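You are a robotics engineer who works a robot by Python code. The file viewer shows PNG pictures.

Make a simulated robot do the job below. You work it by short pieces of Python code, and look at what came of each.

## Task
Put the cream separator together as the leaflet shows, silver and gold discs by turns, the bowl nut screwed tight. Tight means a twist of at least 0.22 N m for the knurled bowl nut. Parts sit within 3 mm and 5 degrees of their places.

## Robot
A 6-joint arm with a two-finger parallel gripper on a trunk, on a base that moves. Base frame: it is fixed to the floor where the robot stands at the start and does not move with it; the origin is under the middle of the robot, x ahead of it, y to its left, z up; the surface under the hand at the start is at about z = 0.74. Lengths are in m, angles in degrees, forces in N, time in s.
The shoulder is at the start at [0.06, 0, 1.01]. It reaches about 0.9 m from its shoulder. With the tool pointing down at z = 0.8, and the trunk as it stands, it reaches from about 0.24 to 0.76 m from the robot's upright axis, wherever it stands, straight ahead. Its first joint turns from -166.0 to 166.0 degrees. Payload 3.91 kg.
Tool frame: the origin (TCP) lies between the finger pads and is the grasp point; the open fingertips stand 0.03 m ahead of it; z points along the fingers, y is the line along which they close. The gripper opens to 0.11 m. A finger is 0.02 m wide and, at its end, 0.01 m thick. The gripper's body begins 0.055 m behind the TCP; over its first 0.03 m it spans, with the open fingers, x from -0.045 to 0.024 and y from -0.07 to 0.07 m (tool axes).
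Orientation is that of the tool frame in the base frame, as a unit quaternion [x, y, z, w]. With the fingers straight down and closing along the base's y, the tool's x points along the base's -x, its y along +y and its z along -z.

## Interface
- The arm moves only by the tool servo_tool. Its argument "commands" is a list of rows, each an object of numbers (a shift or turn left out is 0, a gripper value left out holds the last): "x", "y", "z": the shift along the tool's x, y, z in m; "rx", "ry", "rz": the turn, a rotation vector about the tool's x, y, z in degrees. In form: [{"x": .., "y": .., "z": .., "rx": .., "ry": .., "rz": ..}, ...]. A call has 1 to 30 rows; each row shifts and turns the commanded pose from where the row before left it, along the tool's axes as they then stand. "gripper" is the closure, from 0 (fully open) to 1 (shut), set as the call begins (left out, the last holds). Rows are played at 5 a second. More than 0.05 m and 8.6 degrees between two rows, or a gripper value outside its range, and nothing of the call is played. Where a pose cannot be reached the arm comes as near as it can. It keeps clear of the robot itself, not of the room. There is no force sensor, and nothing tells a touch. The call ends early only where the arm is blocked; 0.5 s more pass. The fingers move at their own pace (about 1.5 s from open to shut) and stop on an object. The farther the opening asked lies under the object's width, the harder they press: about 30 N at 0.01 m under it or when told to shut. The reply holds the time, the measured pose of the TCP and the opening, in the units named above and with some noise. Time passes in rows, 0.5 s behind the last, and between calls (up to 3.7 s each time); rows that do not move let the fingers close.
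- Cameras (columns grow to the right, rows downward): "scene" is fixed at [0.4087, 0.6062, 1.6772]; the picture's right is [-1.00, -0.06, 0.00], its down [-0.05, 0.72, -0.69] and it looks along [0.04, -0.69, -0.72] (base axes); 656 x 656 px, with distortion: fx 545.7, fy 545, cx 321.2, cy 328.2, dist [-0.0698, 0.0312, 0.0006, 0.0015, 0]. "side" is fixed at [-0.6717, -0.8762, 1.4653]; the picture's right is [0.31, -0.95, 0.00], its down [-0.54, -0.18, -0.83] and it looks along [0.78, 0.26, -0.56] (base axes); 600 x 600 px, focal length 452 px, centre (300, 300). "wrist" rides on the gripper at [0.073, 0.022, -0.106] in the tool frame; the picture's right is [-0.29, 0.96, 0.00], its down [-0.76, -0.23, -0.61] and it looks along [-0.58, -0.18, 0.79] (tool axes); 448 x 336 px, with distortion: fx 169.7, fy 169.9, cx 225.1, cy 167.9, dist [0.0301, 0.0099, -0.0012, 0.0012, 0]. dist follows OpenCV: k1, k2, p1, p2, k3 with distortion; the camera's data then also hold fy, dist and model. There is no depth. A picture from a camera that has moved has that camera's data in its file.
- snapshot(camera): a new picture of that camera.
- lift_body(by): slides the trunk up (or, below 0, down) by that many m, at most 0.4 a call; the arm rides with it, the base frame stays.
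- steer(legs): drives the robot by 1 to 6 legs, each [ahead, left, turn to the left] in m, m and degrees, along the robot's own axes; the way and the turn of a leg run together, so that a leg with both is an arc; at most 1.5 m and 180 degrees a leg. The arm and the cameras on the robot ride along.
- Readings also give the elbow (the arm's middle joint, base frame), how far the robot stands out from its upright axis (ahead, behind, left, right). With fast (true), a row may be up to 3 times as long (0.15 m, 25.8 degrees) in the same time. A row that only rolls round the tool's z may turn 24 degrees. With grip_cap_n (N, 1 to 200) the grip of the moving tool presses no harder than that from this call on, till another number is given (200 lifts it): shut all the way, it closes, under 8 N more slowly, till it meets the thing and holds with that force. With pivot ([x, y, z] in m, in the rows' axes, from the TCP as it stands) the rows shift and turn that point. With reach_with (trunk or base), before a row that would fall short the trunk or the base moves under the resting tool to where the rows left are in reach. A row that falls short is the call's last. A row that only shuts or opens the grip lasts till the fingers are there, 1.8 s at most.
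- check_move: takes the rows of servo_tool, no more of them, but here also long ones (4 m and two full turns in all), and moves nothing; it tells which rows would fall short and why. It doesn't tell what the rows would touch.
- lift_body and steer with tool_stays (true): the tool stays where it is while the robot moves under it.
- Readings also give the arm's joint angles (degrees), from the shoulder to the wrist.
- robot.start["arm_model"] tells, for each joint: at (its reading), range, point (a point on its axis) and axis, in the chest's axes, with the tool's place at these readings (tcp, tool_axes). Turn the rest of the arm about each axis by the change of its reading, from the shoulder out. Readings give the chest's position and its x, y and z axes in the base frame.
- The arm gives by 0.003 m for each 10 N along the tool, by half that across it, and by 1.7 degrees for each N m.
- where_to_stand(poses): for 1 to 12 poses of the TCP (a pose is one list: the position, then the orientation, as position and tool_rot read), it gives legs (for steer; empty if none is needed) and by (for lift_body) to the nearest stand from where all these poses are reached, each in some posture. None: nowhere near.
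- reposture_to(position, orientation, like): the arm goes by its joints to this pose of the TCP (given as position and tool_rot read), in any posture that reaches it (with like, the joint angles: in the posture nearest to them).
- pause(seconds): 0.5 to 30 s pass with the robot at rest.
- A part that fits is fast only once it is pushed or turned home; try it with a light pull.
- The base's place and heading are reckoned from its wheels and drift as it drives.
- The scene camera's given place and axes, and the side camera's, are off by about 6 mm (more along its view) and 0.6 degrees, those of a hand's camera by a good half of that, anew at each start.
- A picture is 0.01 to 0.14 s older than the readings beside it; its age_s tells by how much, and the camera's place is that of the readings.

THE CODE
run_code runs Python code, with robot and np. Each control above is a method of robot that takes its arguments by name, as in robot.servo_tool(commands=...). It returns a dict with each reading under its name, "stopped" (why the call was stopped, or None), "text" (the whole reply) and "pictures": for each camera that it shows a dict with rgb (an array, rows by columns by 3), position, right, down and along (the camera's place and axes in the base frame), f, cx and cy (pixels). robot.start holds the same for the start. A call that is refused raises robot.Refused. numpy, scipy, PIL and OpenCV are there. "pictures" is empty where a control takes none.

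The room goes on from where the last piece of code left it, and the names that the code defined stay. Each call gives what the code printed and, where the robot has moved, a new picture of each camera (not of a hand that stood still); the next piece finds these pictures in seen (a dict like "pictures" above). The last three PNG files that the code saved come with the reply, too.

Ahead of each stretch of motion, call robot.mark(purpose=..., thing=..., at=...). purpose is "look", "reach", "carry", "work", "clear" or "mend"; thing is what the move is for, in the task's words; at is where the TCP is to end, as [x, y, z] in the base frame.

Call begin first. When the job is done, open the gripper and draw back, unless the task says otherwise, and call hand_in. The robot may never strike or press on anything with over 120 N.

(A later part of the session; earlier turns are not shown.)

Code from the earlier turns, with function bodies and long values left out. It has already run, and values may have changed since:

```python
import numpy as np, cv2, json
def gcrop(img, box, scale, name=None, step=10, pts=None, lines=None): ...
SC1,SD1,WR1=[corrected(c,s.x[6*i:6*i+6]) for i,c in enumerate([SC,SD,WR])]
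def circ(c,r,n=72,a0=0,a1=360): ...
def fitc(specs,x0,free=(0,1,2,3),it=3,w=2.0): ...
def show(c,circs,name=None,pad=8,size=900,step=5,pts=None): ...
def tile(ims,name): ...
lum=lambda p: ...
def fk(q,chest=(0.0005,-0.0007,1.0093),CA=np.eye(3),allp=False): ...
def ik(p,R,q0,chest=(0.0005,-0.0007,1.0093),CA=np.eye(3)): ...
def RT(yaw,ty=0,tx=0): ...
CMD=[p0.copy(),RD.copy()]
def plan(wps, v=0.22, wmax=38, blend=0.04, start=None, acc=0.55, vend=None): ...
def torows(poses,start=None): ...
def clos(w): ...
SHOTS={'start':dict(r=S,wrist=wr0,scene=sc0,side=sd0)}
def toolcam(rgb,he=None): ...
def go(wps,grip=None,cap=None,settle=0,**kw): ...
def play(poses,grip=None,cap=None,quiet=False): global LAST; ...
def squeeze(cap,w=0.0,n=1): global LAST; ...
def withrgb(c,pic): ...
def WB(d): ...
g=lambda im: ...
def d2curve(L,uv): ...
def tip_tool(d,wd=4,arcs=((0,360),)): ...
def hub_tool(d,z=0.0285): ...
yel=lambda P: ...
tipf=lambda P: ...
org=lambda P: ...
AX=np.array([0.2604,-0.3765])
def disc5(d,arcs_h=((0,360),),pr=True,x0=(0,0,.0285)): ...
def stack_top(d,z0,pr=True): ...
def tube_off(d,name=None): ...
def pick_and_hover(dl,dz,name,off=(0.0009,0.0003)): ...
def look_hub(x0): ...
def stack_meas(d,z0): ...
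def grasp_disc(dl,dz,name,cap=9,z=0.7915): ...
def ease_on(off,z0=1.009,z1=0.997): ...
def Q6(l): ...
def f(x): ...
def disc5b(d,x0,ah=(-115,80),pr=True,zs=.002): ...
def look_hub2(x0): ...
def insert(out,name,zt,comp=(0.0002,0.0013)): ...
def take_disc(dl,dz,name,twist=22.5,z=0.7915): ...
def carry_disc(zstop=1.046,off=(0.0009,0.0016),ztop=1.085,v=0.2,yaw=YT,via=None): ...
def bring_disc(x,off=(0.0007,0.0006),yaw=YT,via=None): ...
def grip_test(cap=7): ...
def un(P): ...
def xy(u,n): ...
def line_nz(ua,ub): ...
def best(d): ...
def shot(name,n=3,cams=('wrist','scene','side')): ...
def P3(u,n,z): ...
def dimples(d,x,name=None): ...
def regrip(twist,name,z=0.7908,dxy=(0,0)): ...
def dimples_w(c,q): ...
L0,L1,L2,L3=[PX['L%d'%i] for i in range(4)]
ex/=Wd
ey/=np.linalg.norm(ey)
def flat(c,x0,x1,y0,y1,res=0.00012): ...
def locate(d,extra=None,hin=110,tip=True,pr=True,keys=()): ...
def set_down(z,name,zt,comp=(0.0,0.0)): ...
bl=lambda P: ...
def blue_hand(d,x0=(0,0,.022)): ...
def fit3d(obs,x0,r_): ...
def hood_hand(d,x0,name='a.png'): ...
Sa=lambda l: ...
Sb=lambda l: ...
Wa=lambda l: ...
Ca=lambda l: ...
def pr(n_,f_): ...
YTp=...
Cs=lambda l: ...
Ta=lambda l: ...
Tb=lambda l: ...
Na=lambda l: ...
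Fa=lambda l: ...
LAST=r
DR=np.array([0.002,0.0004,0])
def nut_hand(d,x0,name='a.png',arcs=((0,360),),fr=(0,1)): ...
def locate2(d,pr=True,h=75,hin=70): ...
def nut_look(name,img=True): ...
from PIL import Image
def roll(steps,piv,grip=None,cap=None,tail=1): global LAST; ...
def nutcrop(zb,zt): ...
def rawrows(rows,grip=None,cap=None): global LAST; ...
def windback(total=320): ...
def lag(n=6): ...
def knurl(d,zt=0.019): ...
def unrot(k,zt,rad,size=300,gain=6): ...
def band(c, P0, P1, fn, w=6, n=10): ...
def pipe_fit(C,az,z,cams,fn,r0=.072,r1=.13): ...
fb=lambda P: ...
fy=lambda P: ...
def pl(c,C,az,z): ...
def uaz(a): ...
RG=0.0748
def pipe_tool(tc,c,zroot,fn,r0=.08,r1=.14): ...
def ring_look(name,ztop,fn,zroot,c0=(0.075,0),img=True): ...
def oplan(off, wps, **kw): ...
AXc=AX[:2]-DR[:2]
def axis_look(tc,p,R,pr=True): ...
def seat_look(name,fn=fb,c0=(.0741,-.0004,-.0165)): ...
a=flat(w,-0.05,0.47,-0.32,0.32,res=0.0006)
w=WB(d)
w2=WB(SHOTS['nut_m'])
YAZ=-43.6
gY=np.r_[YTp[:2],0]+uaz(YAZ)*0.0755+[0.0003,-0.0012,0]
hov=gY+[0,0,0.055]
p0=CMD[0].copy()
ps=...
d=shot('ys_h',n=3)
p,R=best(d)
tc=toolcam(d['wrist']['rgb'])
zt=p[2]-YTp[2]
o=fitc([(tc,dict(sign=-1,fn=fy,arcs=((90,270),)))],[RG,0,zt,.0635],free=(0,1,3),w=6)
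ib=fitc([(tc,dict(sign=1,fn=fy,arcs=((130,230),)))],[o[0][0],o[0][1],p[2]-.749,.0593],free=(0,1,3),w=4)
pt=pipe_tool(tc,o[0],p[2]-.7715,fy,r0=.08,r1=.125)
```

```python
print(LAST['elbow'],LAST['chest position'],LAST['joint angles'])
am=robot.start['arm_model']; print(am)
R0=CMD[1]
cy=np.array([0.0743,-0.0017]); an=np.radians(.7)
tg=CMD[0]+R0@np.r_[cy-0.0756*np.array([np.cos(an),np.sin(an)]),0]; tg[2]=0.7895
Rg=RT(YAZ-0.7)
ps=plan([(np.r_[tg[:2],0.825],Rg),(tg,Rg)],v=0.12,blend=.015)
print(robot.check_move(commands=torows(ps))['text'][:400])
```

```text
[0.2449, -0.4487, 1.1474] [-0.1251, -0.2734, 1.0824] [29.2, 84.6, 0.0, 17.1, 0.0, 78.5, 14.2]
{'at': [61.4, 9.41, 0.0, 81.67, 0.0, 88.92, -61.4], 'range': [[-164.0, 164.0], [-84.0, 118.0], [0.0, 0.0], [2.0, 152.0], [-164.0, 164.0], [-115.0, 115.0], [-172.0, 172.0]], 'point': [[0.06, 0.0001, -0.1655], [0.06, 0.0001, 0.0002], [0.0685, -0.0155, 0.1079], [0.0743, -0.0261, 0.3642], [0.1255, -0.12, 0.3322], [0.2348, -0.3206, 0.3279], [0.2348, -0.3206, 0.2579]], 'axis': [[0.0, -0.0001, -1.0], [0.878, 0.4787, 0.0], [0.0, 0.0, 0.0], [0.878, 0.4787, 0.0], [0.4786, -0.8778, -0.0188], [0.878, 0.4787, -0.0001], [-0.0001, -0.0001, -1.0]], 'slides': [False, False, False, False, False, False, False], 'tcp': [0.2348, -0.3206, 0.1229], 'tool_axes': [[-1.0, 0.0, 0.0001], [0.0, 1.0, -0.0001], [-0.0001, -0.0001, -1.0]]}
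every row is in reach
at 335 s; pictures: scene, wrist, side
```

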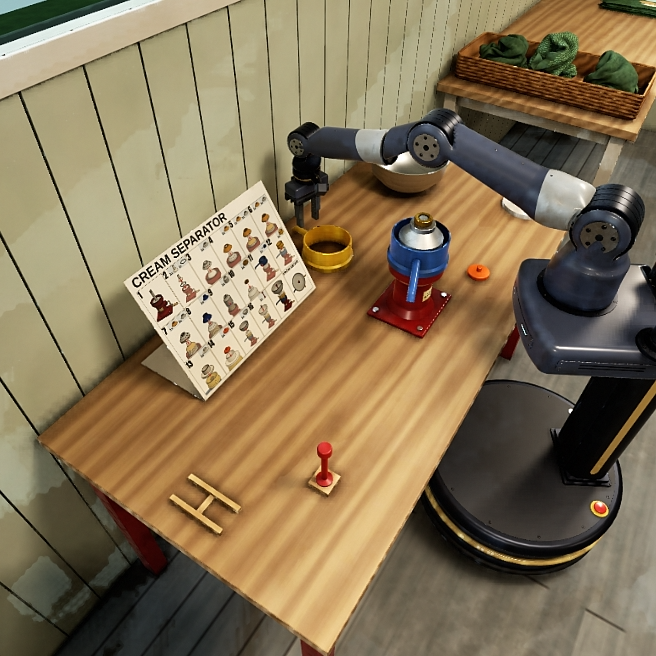

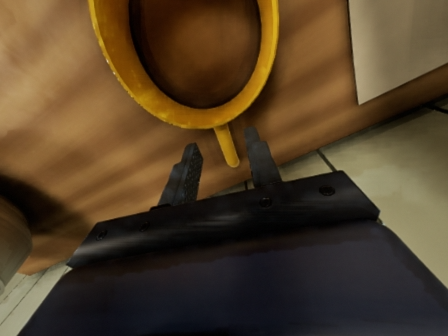

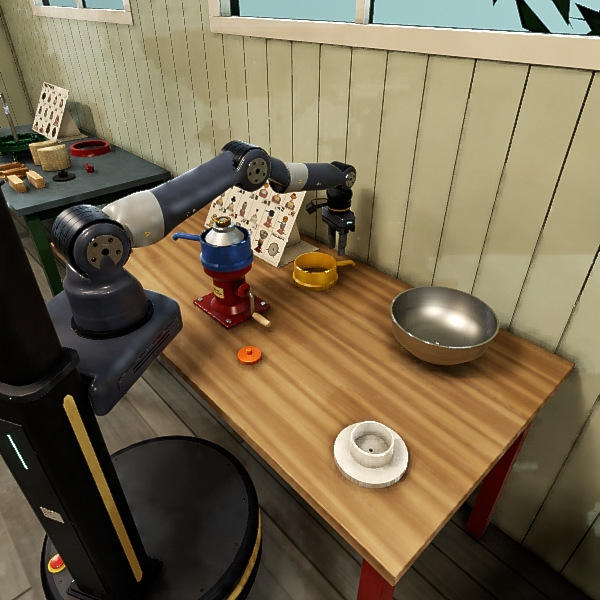

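```python
ch=np.array(LAST['chest position'])
for z in (.844,.82,.7895):
    q,e=ik(np.r_[tg[:2],z],Rg,LAST['joint angles'],ch); P=fk(q,ch,allp=True)[2]
    print(z,q,e,'elbow',P[3].round(3),'fore',P[4].round(3),'wrist',P[5].round(3))
```

```text
0.844 [29.8 84.5  0.  17.3  0.  78.2 14.5] 0.0 elbow [ 0.247 -0.452  1.147] fore [ 0.333 -0.501  1.096] wrist [ 0.527 -0.612  1.049]
0.82 [29.8 87.1  0.  16.2  0.  76.7 14.5] 0.0 elbow [ 0.249 -0.453  1.131] fore [ 0.334 -0.502  1.077] wrist [ 0.527 -0.612  1.025]
0.7895 [29.8 90.8  0.  13.7  0.  75.5 14.5] 0.0 elbow [ 0.251 -0.454  1.108] fore [ 0.335 -0.502  1.052] wrist [ 0.527 -0.612  0.994]
at 335 s; pictures: none, as the robot has not moved
```

```python
robot.mark(purpose='reach',thing='yellow spout',at=tg.round(4).tolist())
play(ps+[ps[-1]])
d,tc,o,ib=ring_look('ys_g',YTp[2],fy,.7715)
```

```text
t 335.5 pos [ 0.5273 -0.6128  0.7893] err mm [ 0.4 -0.6 -0.2] rot err [0.13 0.32 0.14] w 0.0425 J [29.6, 91.2, 0.0, 12.7, 0.0, 76.3, 14.3] chest [-0.1251, -0.2735, 1.0824] 
z 0.7896 top [ 0.0755  0.0014 -0.0041  0.0635] 0.41 inner bottom [0.0749 0.0016 0.0429 0.0593] 0.35
at 336 s; pictures: scene, wrist, side, a.png
```

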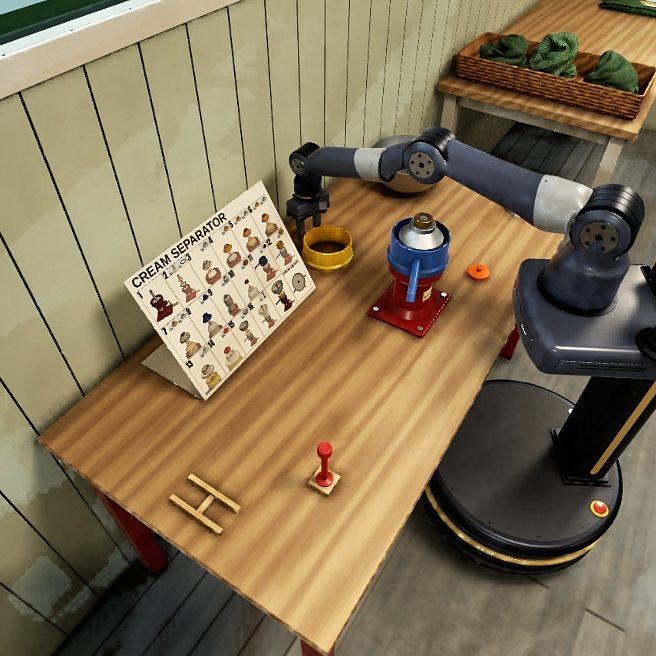

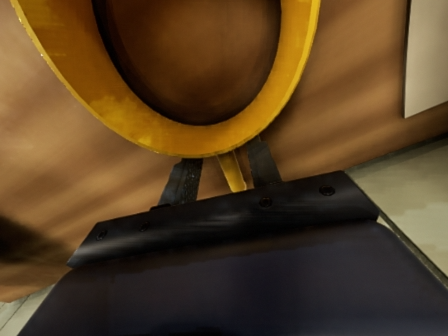

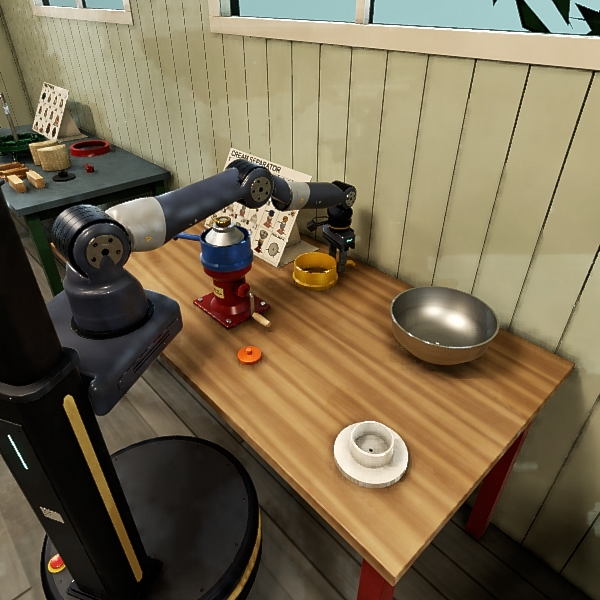

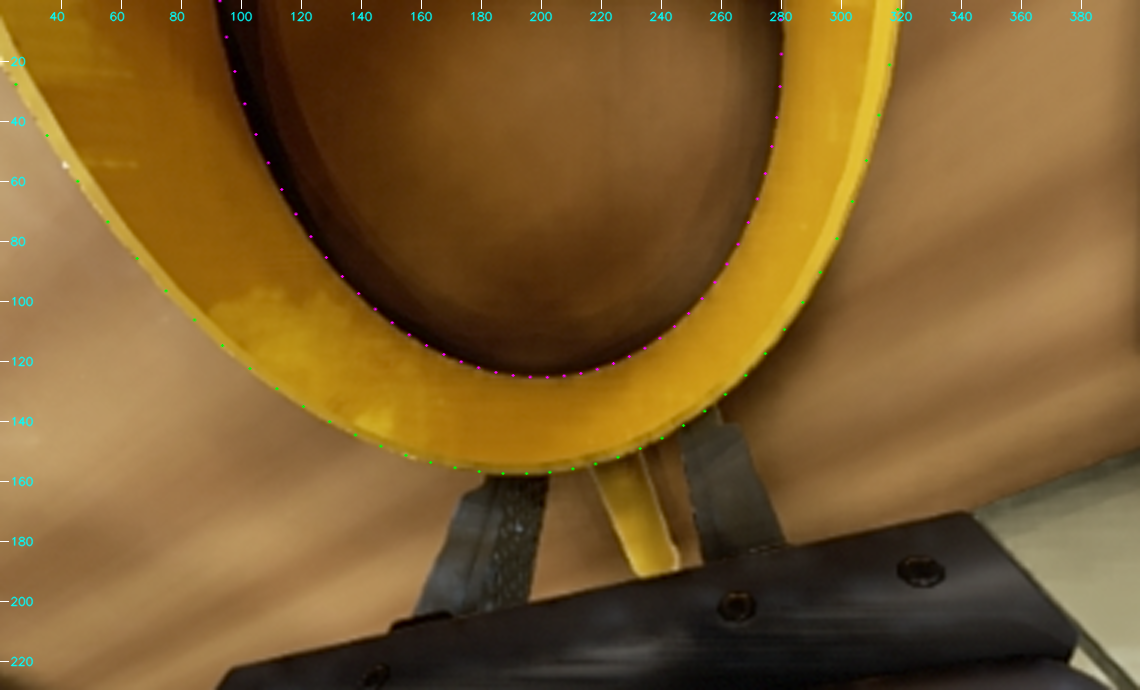

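```python
robot.mark(purpose='carry',thing='yellow spout',at=[0.186,-0.378,0.995])
rawrows([dict(y=0.001,z=0.0015),dict(rz=0),dict(rz=0)],grip=1.0,cap=200)
def ring_look2(name,c0,hr,img=True,arcs=((95,160),(200,265))):
    d=shot(name,n=3); tc=toolcam(d['wrist']['rgb']); p,R=best(d)
    o=fitc([(tc,dict(sign=-1,fn=lambda P:P[:,1]-.5*P[:,2],arcs=arcs))],[*c0,.0635],free=(0,1,2),w=4)
    ib=fitc([(tc,dict(sign=1,fn=lambda P:P[:,1]-P[:,2],arcs=((110,250),)))],[o[0][0],o[0][1],o[0][2]+hr,.0593],free=(0,1,2),w=4)
    print('z',p[2].round(4),'top',o[0].round(4),round(o[1],2),'inner bottom',ib[0].round(4),round(ib[1],2))
    if img: gcrop(g(tc.rgb),(20,0,400,230),3,'a.png',step=20,lines=[tc.proj(circ(o[0][:3],o[0][3],72)),tc.proj(circ(ib[0][:3],ib[0][3],72))])
    return d,tc,o[0],ib[0]
d,tc,o,ib=ring_look2('ys_c',(.0755,0,-.006),.047,img=False)
if 0.008<LAST['gripper_width']<0.02:
    go([(CMD[0]+[-.005,.003,.05],None)],v=0.12,settle=0)
    d,tc,o,ib=ring_look2('ys_l',o[:3],.047)
```

```text
t 336.2 pos [ 0.5279 -0.6112  0.7867] err mm [ 0.3  0.3 -1.3] rot err [0.24 0.28 0.25] w 0.0158 J [29.5, 91.8, 0.0, 11.8, 0.0, 76.8, 14.4] chest [-0.1251, -0.2734, 1.0824] 
z 0.7874 top [ 0.076   0.     -0.0072  0.0635] 0.29 inner bottom [0.0754 0.0002 0.0393 0.0593] 0.14
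t 337.3 pos [ 0.5214 -0.6085  0.8387] err mm [-1.2 -0.   0.7] rot err [0.24 0.28 0.25] w 0.0153 J [29.5, 83.5, 0.0, 20.5, 0.0, 76.3, 14.4] chest [-0.1251, -0.2734, 1.0824] 
z 0.838 top [ 0.076  -0.0001 -0.0071  0.0635] 0.45 inner bottom [0.0752 0.     0.039  0.0593] 0.12
at 337 s; pictures: scene, wrist, side, a.png
```

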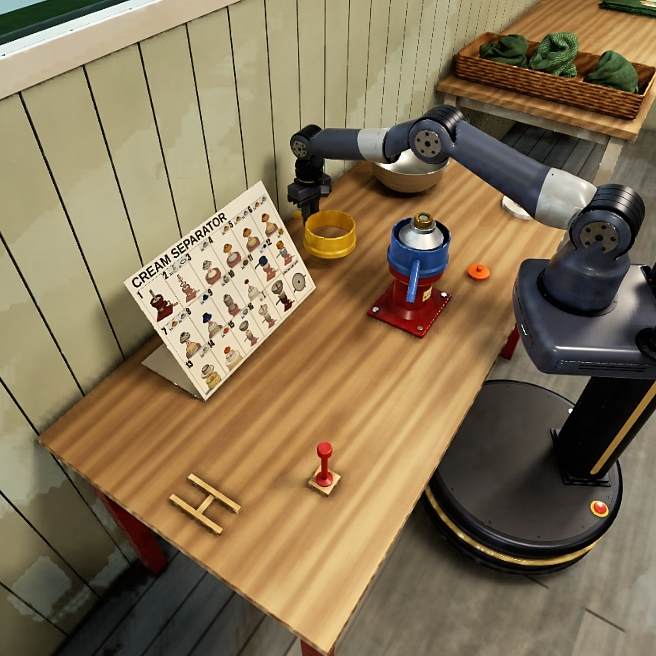

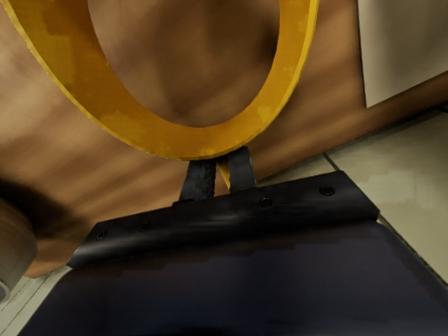

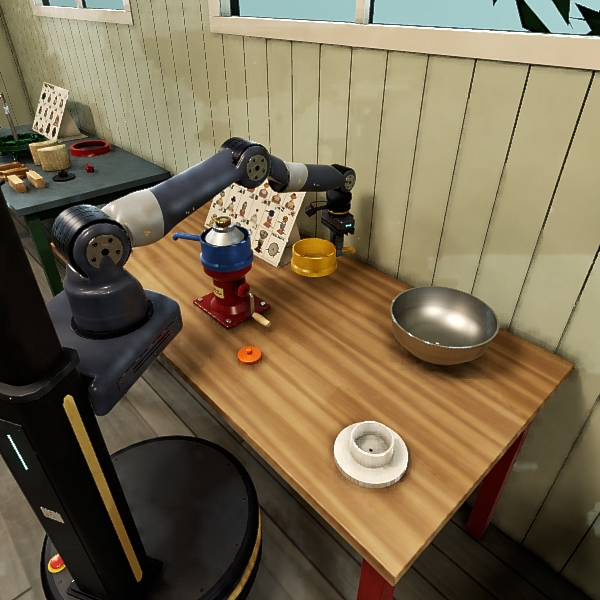

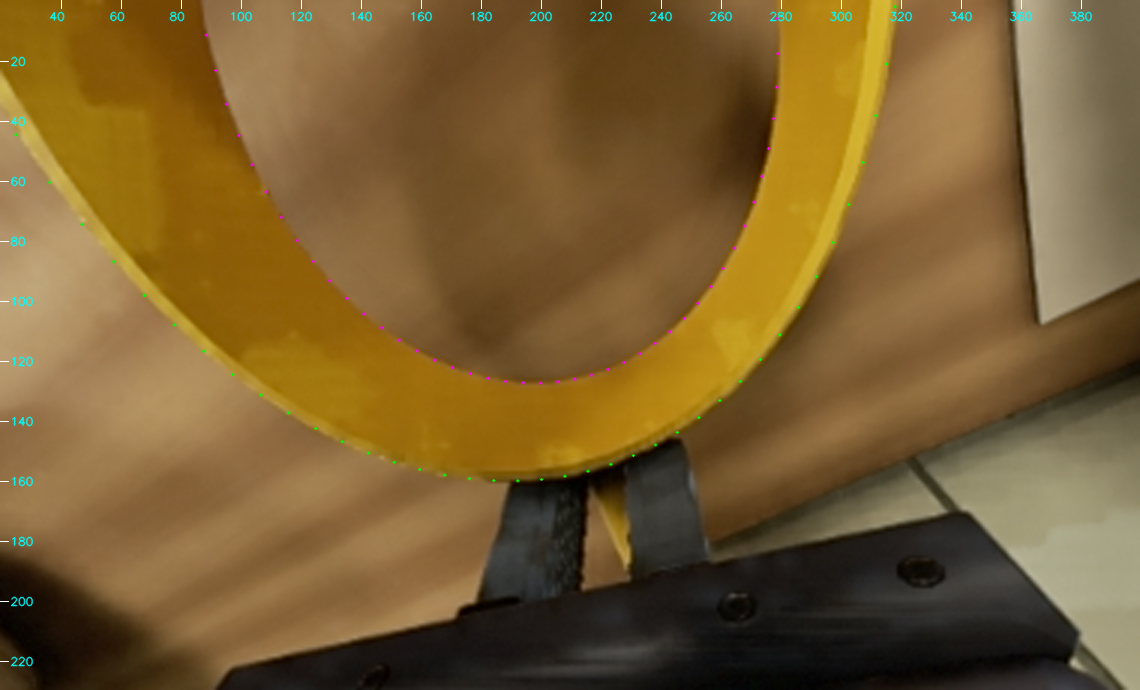

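```python
OFFY=np.array([0.0752,0.0,0.049])
c0=CMD[0]+CMD[1]@OFFY
AXd=AXc+[0.0008,0.0002]
ps=oplan(OFFY,[(np.r_[c0[:2]*.88+AXd*.12,.96],RT(-65)),(np.r_[c0[:2]*.5+AXd*.5,1.035],RT(-112)),(np.r_[AXd,1.035],RT(-179.2)),(np.r_[AXd,.971],RT(-179.2))],v=0.19,wmax=39,blend=.035,vend=(.1,.04))
print(np.array([np.r_[np.linalg.norm((q+Q@OFFY)[:2]-AXc),(q+Q@OFFY)[2]] for q,Q in ps]).round(3).tolist())
t=robot.check_move(commands=torows(ps[:30]))['text'][:300]; print(t)
if t.startswith('every'):
    robot.mark(purpose='carry',thing='yellow spout',at=(ps[-1][0]-[0,0,.025]).round(4).tolist())
    play(ps+[ps[-1]])
    d,tc,o,ib=ring_look2('ys_p',(.076,0,-.0071),.046)
    p,R=best(d); s=axis_look(tc,p,R); print(R.T@(np.r_[AX[:2],1.0001]-p),R.T@(np.r_[AX[:2],.9565]-p))
```

```text
rows 24 max step 0.0374 7.5
[[0.273, 0.807], [0.266, 0.842], [0.259, 0.878], [0.252, 0.914], [0.244, 0.947], [0.231, 0.969], [0.214, 0.981], [0.197, 0.993], [0.181, 1.005], [0.164, 1.017], [0.147, 1.028], [0.131, 1.034], [0.115, 1.035], [0.1, 1.035], [0.084, 1.035], [0.069, 1.035], [0.054, 1.035], [0.038, 1.035], [0.023, 1.035], [0.008, 1.033], [0.001, 1.016], [0.001, 0.997], [0.001, 0.978], [0.001, 0.971]]
every row is in reach
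t 343.0 pos [ 0.1841 -0.3806  1.0201] err mm [ 0.1 -2.9  0.1] rot err [0.34 0.23 0.35] w 0.0153 J [23.1, 7.9, 0.0, 118.3, 0.2, 54.2, 155.4] chest [-0.1271, -0.2717, 1.0825] 
z 1.0199 top [ 0.0764  0.0001 -0.0073  0.0635] 0.58 inner bottom [0.0755 0.0018 0.0509 0.0593] 0.23
spindle [ 0.0753 -0.0014  0.0195  0.009 ] 0.11
[ 0.07495548 -0.00126748  0.01945415] [ 0.07518762 -0.0010473   0.06305298]
at 343 s; pictures: scene, wrist, side, a.png
```

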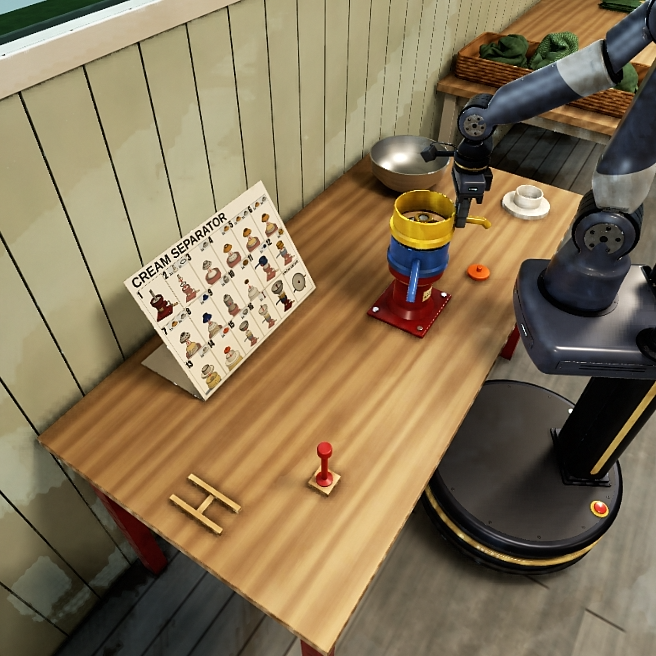

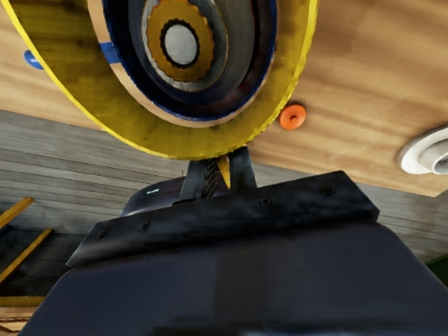

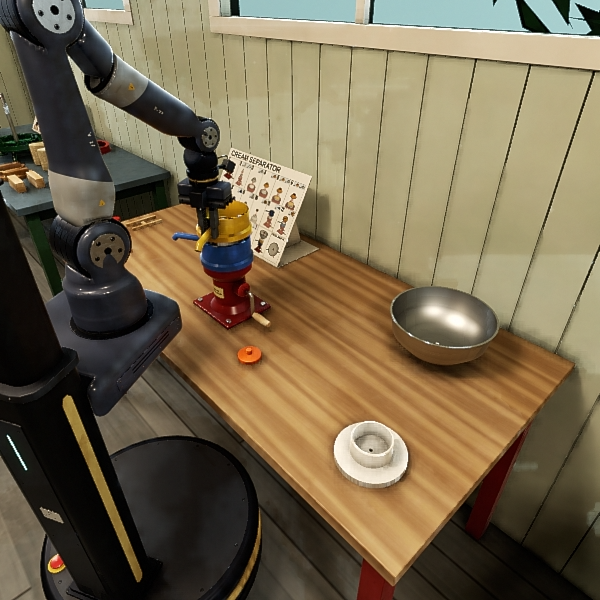

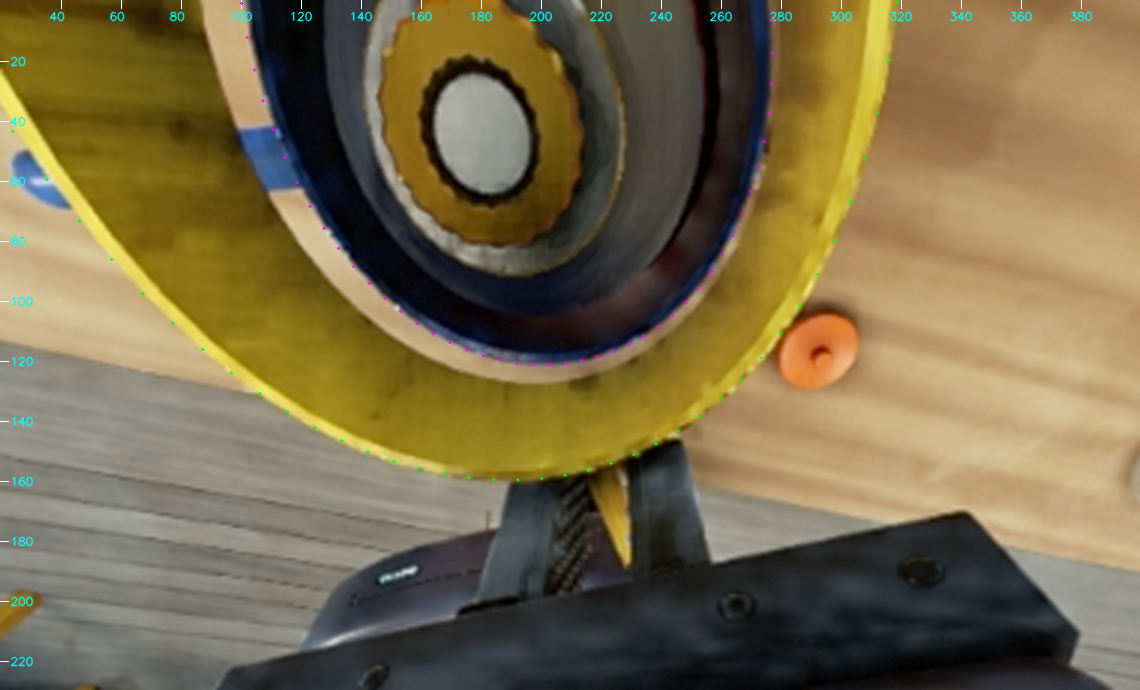

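```python
bo=fitc([(tc,dict(sign=1,fn=lambda P:P[:,0]+P[:,1],arcs=((110,255),)))],[.0752,-.001,.063,.0635],free=(0,1,3),w=3); print('blue outer',bo[0].round(4),bo[1])
bo2=fitc([(tc,dict(sign=1,fn=lambda P:P[:,0]+P[:,1],arcs=((110,255),)))],[.0752,-.001,.063,.0635],free=(0,1),w=3); print('blue outer',bo2[0].round(4),bo2[1])
yi=fitc([(tc,dict(sign=-1,fn=lambda P:P[:,2]+P[:,0]*.5,arcs=((125,255),)))],[.0752,0,.039,.0593],free=(0,1,2),w=2.5); print('yellow inner',yi[0].round(4),yi[1])
gcrop(g(tc.rgb),(80,0,300,150),5,'a.png',step=20,lines=[tc.proj(circ(q[:3],q[3],72)) for q in (bo[0],yi[0])]);
```

```text
blue outer [ 0.0748 -0.0002  0.063   0.0629] 0.2796608713324252
blue outer [ 0.0756 -0.0001  0.063   0.0635] 0.3841734924835519
yellow inner [0.0753 0.0001 0.0389 0.0593] 0.13148602367194334
at 343 s; pictures: a.png
```

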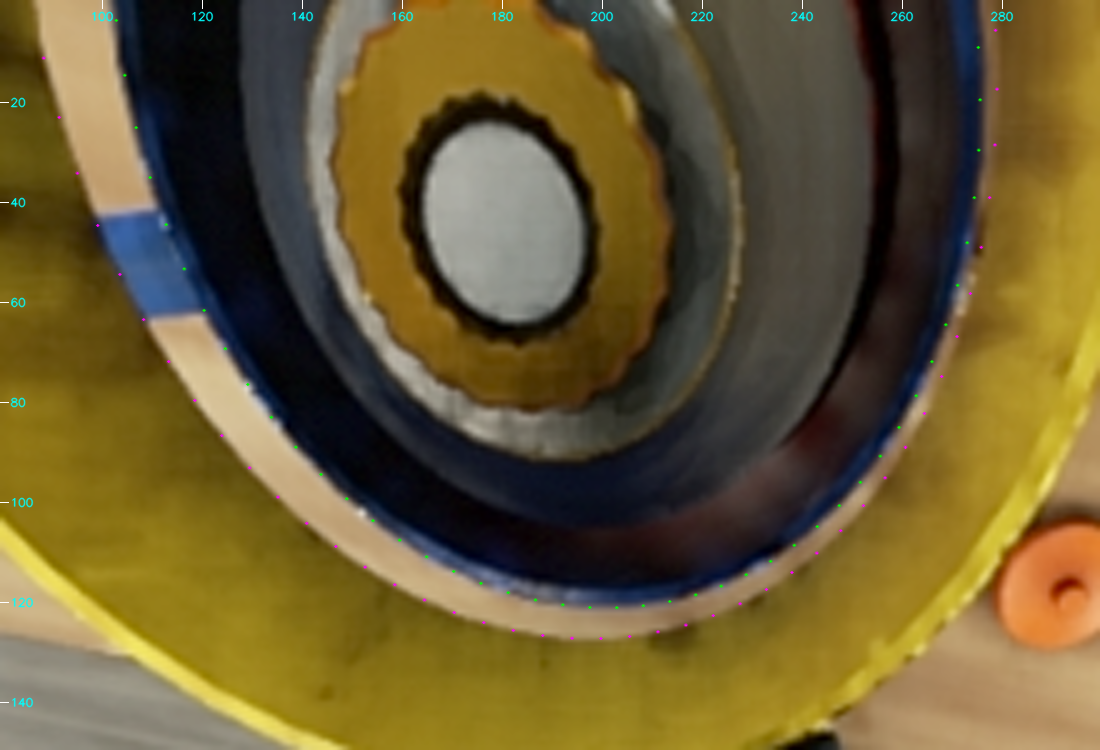

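```python
go([(np.r_[CMD[0][:2]+[0,-0.0004],1.0015],None)],v=0.04,settle=1)
def ylook(name):
    d=shot(name,n=3); tc=toolcam(d['wrist']['rgb']); p,R=best(d)
    s=axis_look(tc,p,R)
    o=fitc([(tc,dict(sign=0,arcs=((95,160),(200,265))))],[.076,0,-.0071,.0635],free=(0,1,2),w=2); print('z',p[2].round(4),'ring top',o[0].round(4),round(o[1],2),'world z',(p[2]-o[0][2]).round(4))
    return d,tc,o[0],s
d,tc,o,s=ylook('ys_p2')
```

```text
t 344.0 pos [ 0.1834 -0.3808  1.0033] err mm [-0.6 -2.7  1.8] rot err [0.34 0.23 0.35] w 0.0153 J [23.2, 10.4, 0.0, 119.8, 0.2, 50.2, 155.3] chest [-0.127, -0.2717, 1.0825] 
spindle [ 0.0757 -0.0022  0.0017  0.009 ] 0.11
z 1.0022 ring top [ 0.0752 -0.0004 -0.0062  0.0635] 0.52 world z 1.0083
at 344 s; pictures: scene, wrist, side
```

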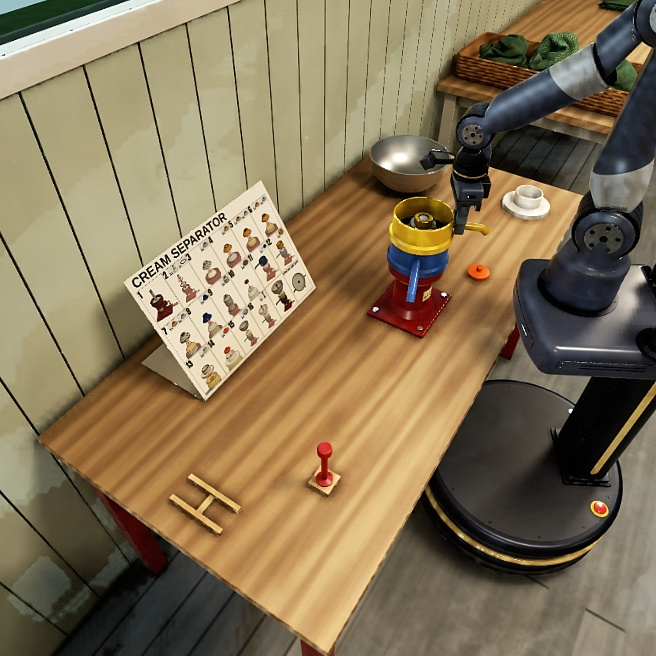

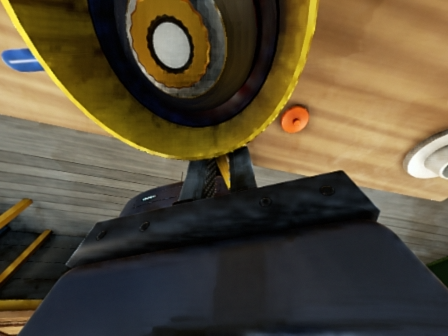

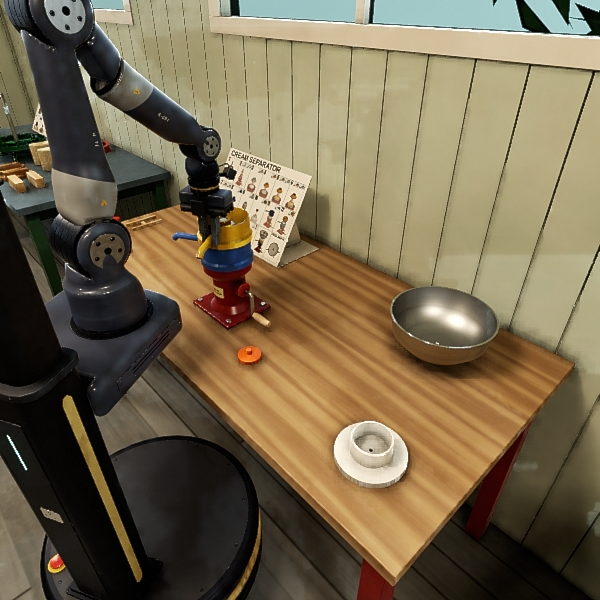

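```python
t1=CMD[0]+CMD[1]@np.array([0.0002,-0.0018,0])
go([(np.r_[t1[:2],0.9995],None),(np.r_[t1[:2],0.9925],None)],v=0.02,blend=.002,settle=1)
d,tc,o,s=ylook('ys_p3')
yi=fitc([(tc,dict(sign=1,fn=lambda P:P[:,1]+P[:,0],arcs=((115,255),)))],[.0752,0,.039,.0593],free=(0,1,2),w=2.5); print('yellow inner',yi[0].round(4),yi[1])
```

```text
t 344.9 pos [ 0.1823 -0.3778  0.9967] err mm [-1.9 -1.5  4.2] rot err [ 0.23 -0.11  0.35] w 0.0153 J [22.9, 11.0, 0.0, 120.4, 0.3, 48.7, 155.5] chest [-0.1278, -0.2719, 1.0841] 
spindle [ 0.0756 -0.0003 -0.0026  0.009 ] 0.11
z 0.9974 ring top [ 0.076   0.0001 -0.0077  0.0635] 0.63 world z 1.0052
yellow inner [0.076  0.0004 0.0377 0.0593] 0.43119756492023487
at 345 s; pictures: scene, wrist, side
```

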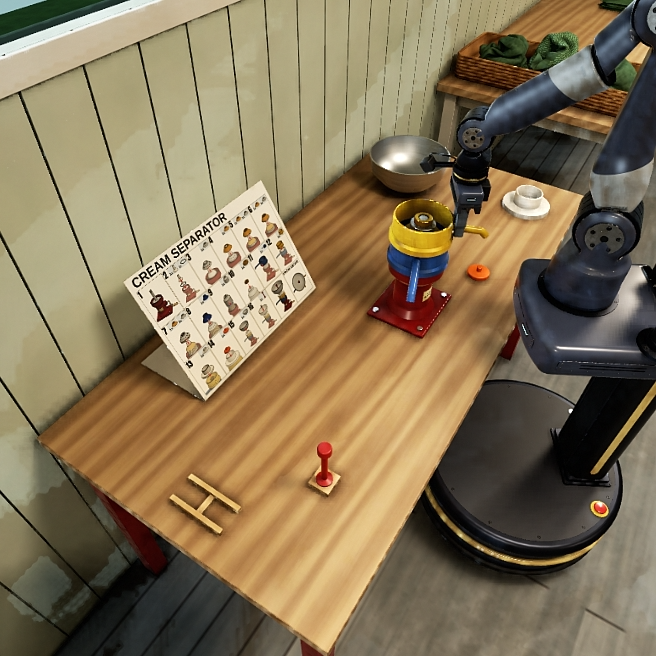

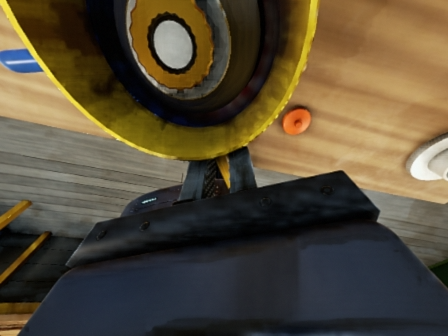

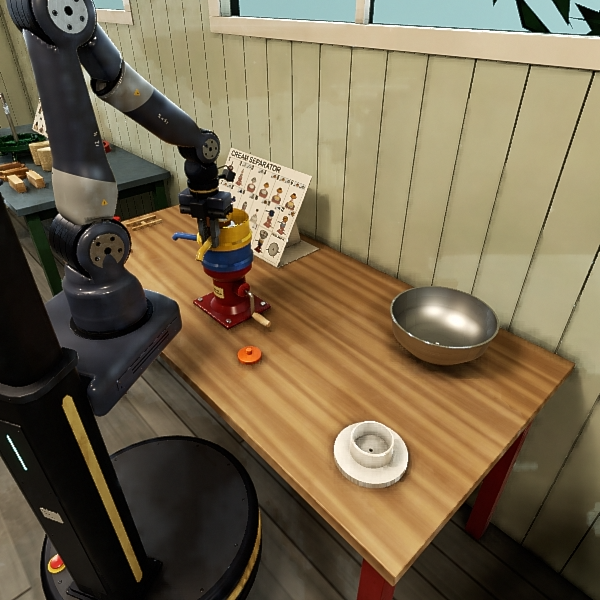

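```python
d=shot('ch0',n=10,cams=('scene','side'))
sc=withrgb(SC1,d['scene']); sd=withrgb(SD1,d['side'])
CH=np.array([-0.110,-0.8363])
cs=[np.r_[CH,.790,.0385],np.r_[CH,.7523,.069],np.r_[CH,.739,.069],np.r_[CH,.7523,.0385]]
tile([show(sd,cs,size=600),show(sc,cs,size=600)],'a.png')
FL=np.array([0.0777,-0.5069])
cs=[np.r_[FL,.766,.006],np.r_[FL,.752,.0295],np.r_[FL,.739,.0295]]
tile([show(sd,cs,size=600,pad=5),show(sc,cs,size=600,pad=5)],'b.png')
```

```text
at 345 s; pictures: a.png, b.png
```

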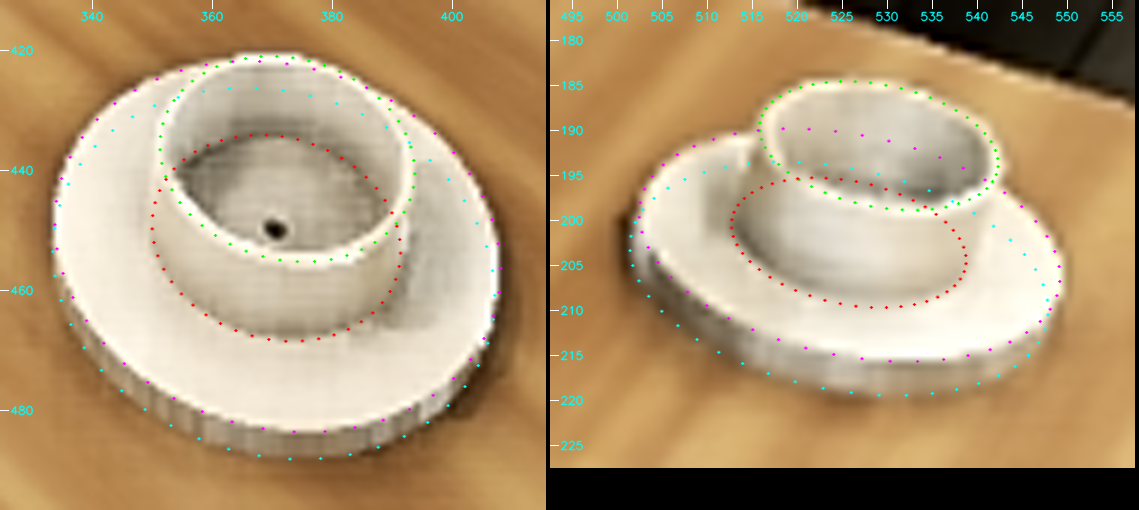

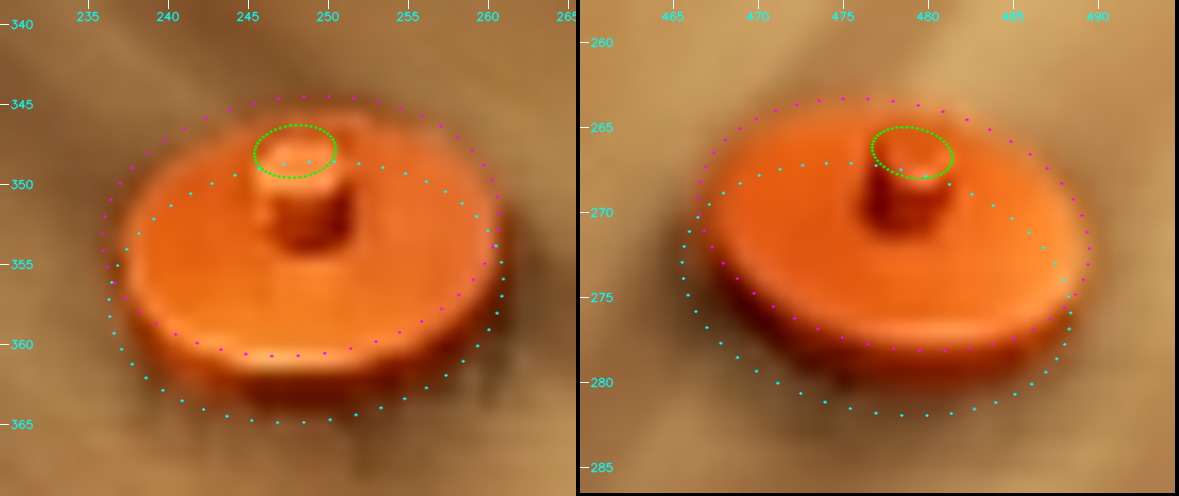

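```python
robot.mark(purpose='clear',thing='yellow spout',at=(CMD[0]+[0,0,.06]).round(4).tolist())
rawrows([dict(z=-0.0025),dict(rz=0.)],grip=clos(0.042))
gC=np.r_[CH-DR[:2],0.787]; hov=gC+[0,0,0.055]; YC=-183
p0=CMD[0].copy()
ps=plan([(p0+[0,0,.06],None),(np.array([.10,-.52,1.05]),RT(-180)),(hov+[.01,.02,.08],RT(YC)),(hov,RT(YC))],v=0.24,wmax=41,blend=.04)
t=robot.check_move(commands=torows(ps[:30]))['text'][:200]; print(len(ps),t)
robot.mark(purpose='reach',thing='float chamber',at=gC.round(4).tolist())
play(ps[:3]); 
play(ps[3:]+[ps[-1]],grip=clos(0.100))
d=shot('ch_h',n=3); p,R=best(d); tc=toolcam(d['wrist']['rgb'])
C=R.T@(np.r_[CH,.7523]-p); print(C)
lo=fitc([(tc,dict(sign=-1,fn=lambda P:P[:,2],arcs=((60,115),(245,300))))],[*C,.0695],free=(0,1),w=5); print(lo[0].round(4),lo[1])
gcrop(g(tc.rgb),(130,30,320,200),5,'a.png',step=20,lines=[tc.proj(circ(C,.0695,72)),tc.proj(circ(C-[0,0,.0377],.039,72))]);
```

```text
t 345.5 pos [ 0.1822 -0.3771  0.9948] err mm [-2.  -0.8 -0.2] rot err [ 0.23 -0.11  0.35] w 0.0422 J [22.9, 11.0, 0.0, 120.8, 0.3, 48.2, 155.5] chest [-0.1256, -0.2731, 1.0834] 
17 every row is in reach
t 346.6 pos [ 0.1608 -0.4141  1.0546] err mm [-1.5 -0.4  0.9] rot err [0.23 0.   0.1 ] w 0.0422 J [31.6, 3.2, 0.0, 116.0, 0.1, 61.0, 147.4] chest [-0.1257, -0.2731, 1.0836] 
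t 350.3 pos [-0.1117 -0.8391  0.8415] err mm [ 0.3 -2.4 -0.5] rot err [0.12 0.34 0.36] w 0.0998 J [94.2, 63.8, 0.0, 62.4, -0.4, 53.7, 88.5] chest [-0.1265, -0.2744, 1.0827] 
[ 0.00029392 -0.00253441  0.09008728]
[-0.0012 -0.0024  0.0901  0.0695] 0.437987043159522
at 350 s; pictures: scene, wrist, side, a.png
```

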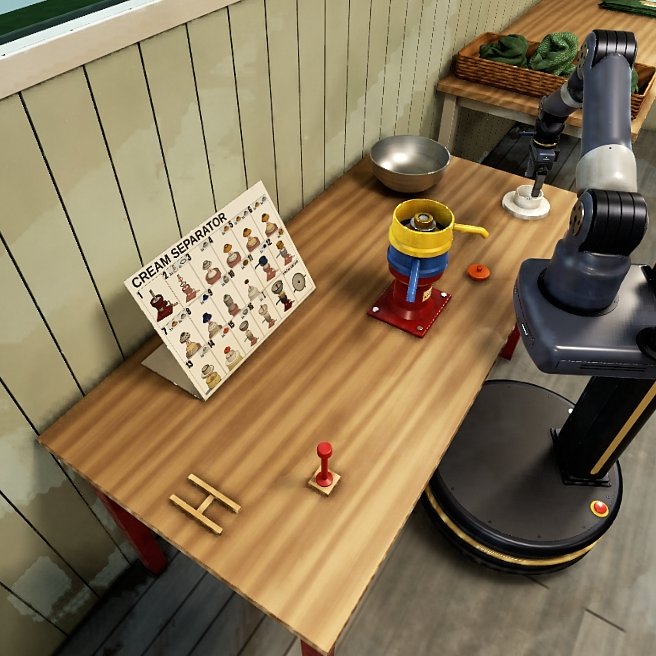

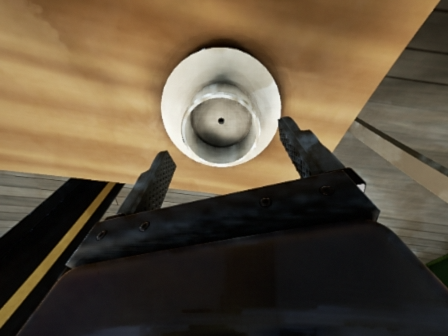

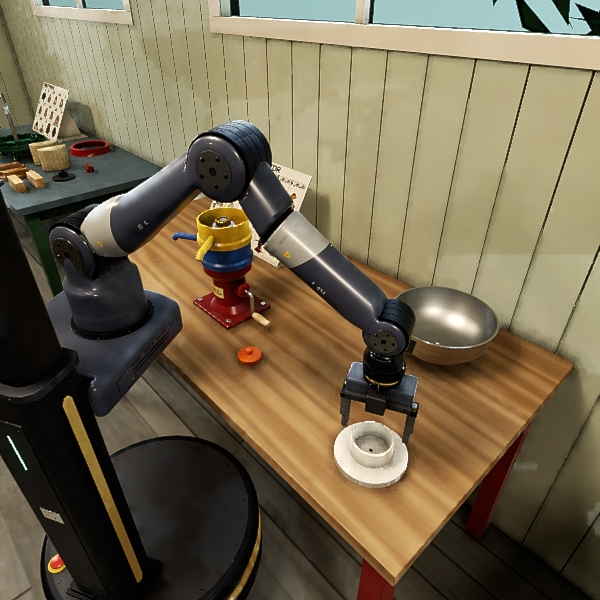

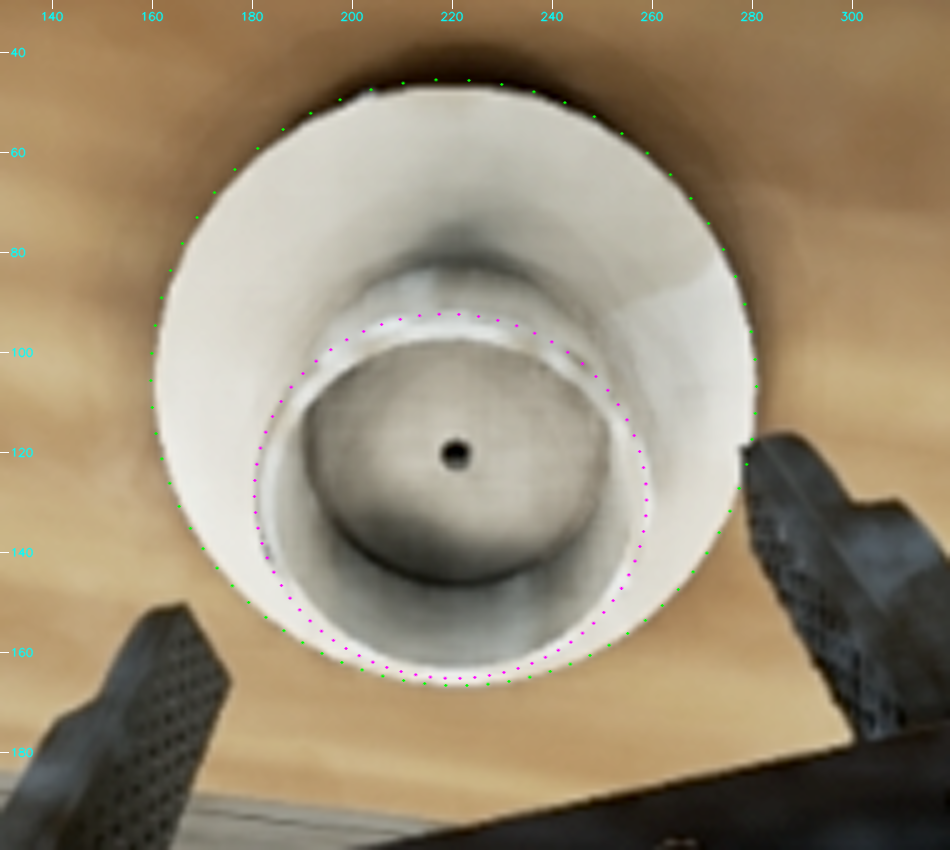

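```python
lo=fitc([(tc,dict(sign=-1,fn=lambda P:P[:,2]))],[*C,.0695],free=(0,1,3),w=4); print('lid',lo[0].round(4),lo[1])
ci=fitc([(tc,dict(sign=1,fn=lum))],[lo[0][0],lo[0][1],C[2]-.0377,.036],free=(0,1,2),w=2.5); print('cup in',ci[0].round(4),ci[1])
ho=fitc([(tc,dict(sign=1,fn=lum))],[lo[0][0],lo[0][1],C[2],.0035],free=(0,1,3),w=2); print('hole',ho[0].round(4),ho[1])
A=gcrop(g(tc.rgb),(130,30,320,200),4,step=20,lines=[tc.proj(circ(q[:3],q[3],48)) for q in (lo[0],ci[0],ho[0])])
d2=shot('ch_h2',n=8,cams=('scene','side')); sc=withrgb(SC1,d2['scene']); sd=withrgb(SD1,d2['side'])
cs=[np.r_[AX[:2],1.004,.0616],np.r_[AX[:2],.947,.0677],np.r_[AX[:2],.890,.0677]]
Image.fromarray(A).save('a.png')
tile([show(sd,cs,size=700),show(sc,cs,size=700)],'b.png')
pipe_fit(AX,80.8,.932,[(sc,5),(sd,4)],fb,r0=.08,r1=.14)
pipe_fit(AX,180.8,.980,[(sc,5),(sd,4)],fy,r0=.08,r1=.12)
```

```text
lid [-0.0002 -0.0024  0.0901  0.0689] 0.18886497221429638
cup in [-0.0012 -0.0026  0.0537  0.036 ] 0.23903521783637693
hole [-0.001  -0.0027  0.0901  0.0036] 0.11643779678918263
az 81.2 z 0.9286 slope -0.027 rms 0.5 diam [np.float64(0.0157), np.float64(0.0137)]
az 179.9 z 0.9744 slope -0.112 rms 0.13 diam [np.float64(0.0085), np.float64(0.0105)]
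at 350 s; pictures: a.png, b.png
```

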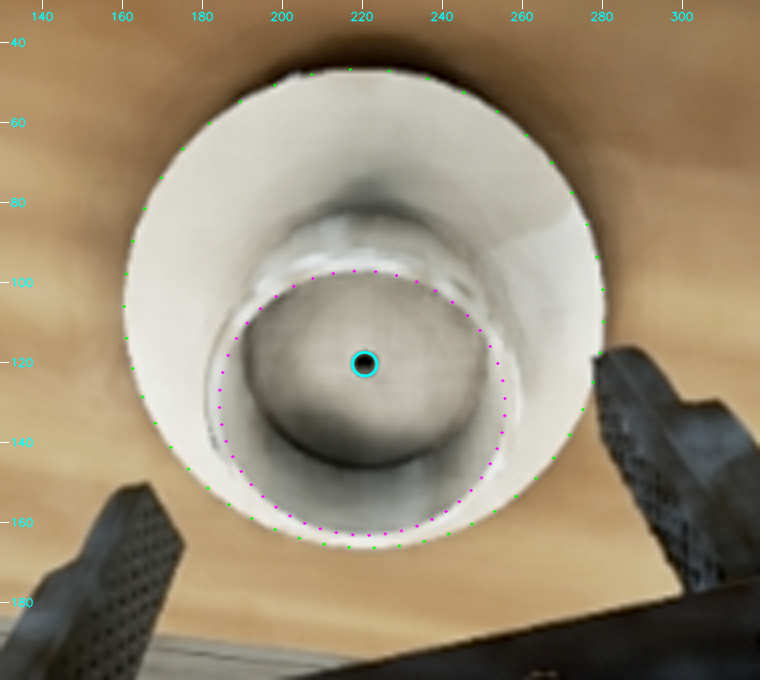

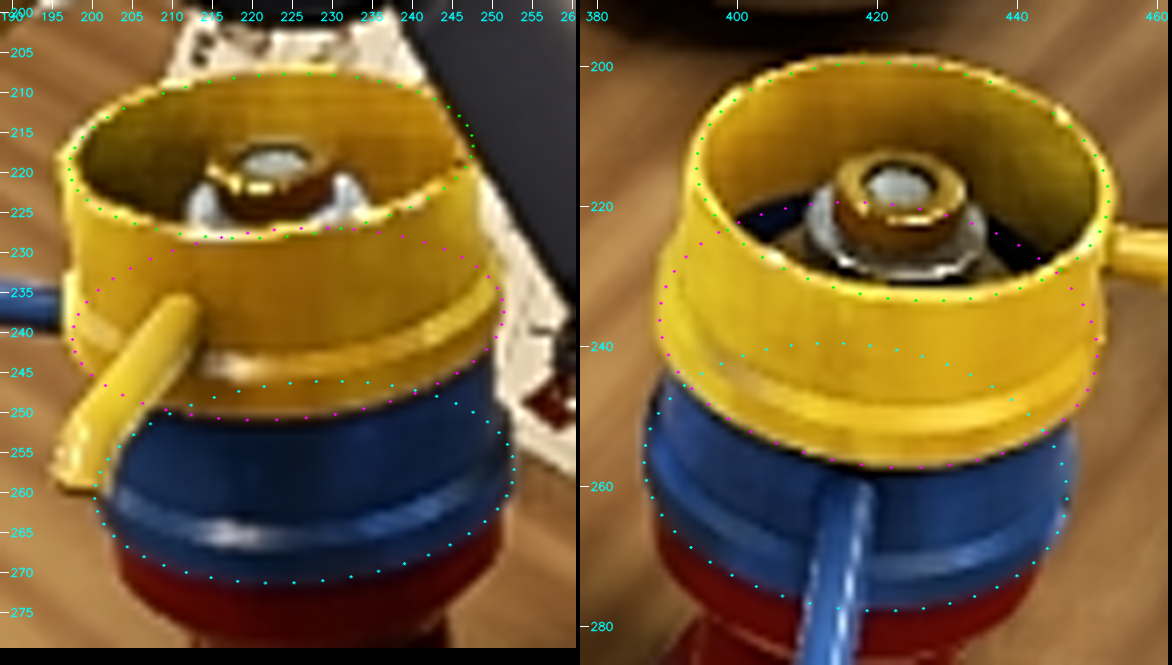

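```python
tg=CMD[0]+CMD[1]@np.array([-0.0007,-0.002,0]); tg[2]=0.7875
robot.mark(purpose='reach',thing='float chamber',at=tg.round(4).tolist())
go([(np.r_[tg[:2],0.82],None),(tg,None)],v=0.12,blend=.015)
robot.mark(purpose='carry',thing='float chamber',at=[0.259,-0.377,1.043])
squeeze(25)
def ch_look(name,zl,img=True):
    d=shot(name,n=3); p,R=best(d); tc=toolcam(d['wrist']['rgb'])
    lo=fitc([(tc,dict(sign=-1,fn=lambda P:P[:,2],arcs=((-75,75),(115,150),(215,245))))],[0,0,zl,.0689],free=(0,1,2),w=5)
    ci=fitc([(tc,dict(sign=1,fn=lum,arcs=((-75,75),)))],[lo[0][0],lo[0][1],lo[0][2]-.0365,.036],free=(0,1),w=2.5)
    print('z',p[2].round(4),'lid',lo[0].round(4),round(lo[1],2),'cup',ci[0].round(4),round(ci[1],2))
    if img: gcrop(g(tc.rgb),(110,0,340,200),4,'a.png',step=20,lines=[tc.proj(circ(q[:3],q[3],72)) for q in (lo[0],ci[0])])
    return d,tc,lo[0]
d,tc,lo=ch_look('ch_c',.035)
```

```text
t 351.3 pos [-0.1137 -0.8364  0.7867] err mm [-1.1 -1.7 -0.8] rot err [0.12 0.34 0.36] w 0.0998 J [94.4, 69.8, 0.0, 61.7, -0.5, 48.5, 88.3] chest [-0.1265, -0.2745, 1.0827] 
t 352.5 pos [-0.1139 -0.8365  0.7868] err mm [-1.3 -1.8 -0.7] rot err [0.24 0.34 0.48] w 0.0779 J [94.4, 69.7, 0.0, 61.5, -0.4, 48.8, 88.3] chest [-0.1265, -0.2745, 1.0827] 
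z 0.7875 lid [ 0.0019 -0.0003  0.0356  0.0689] 0.18 cup [ 0.001  -0.0006 -0.0009  0.036 ] 0.27
at 353 s; pictures: scene, wrist, side, a.png
```

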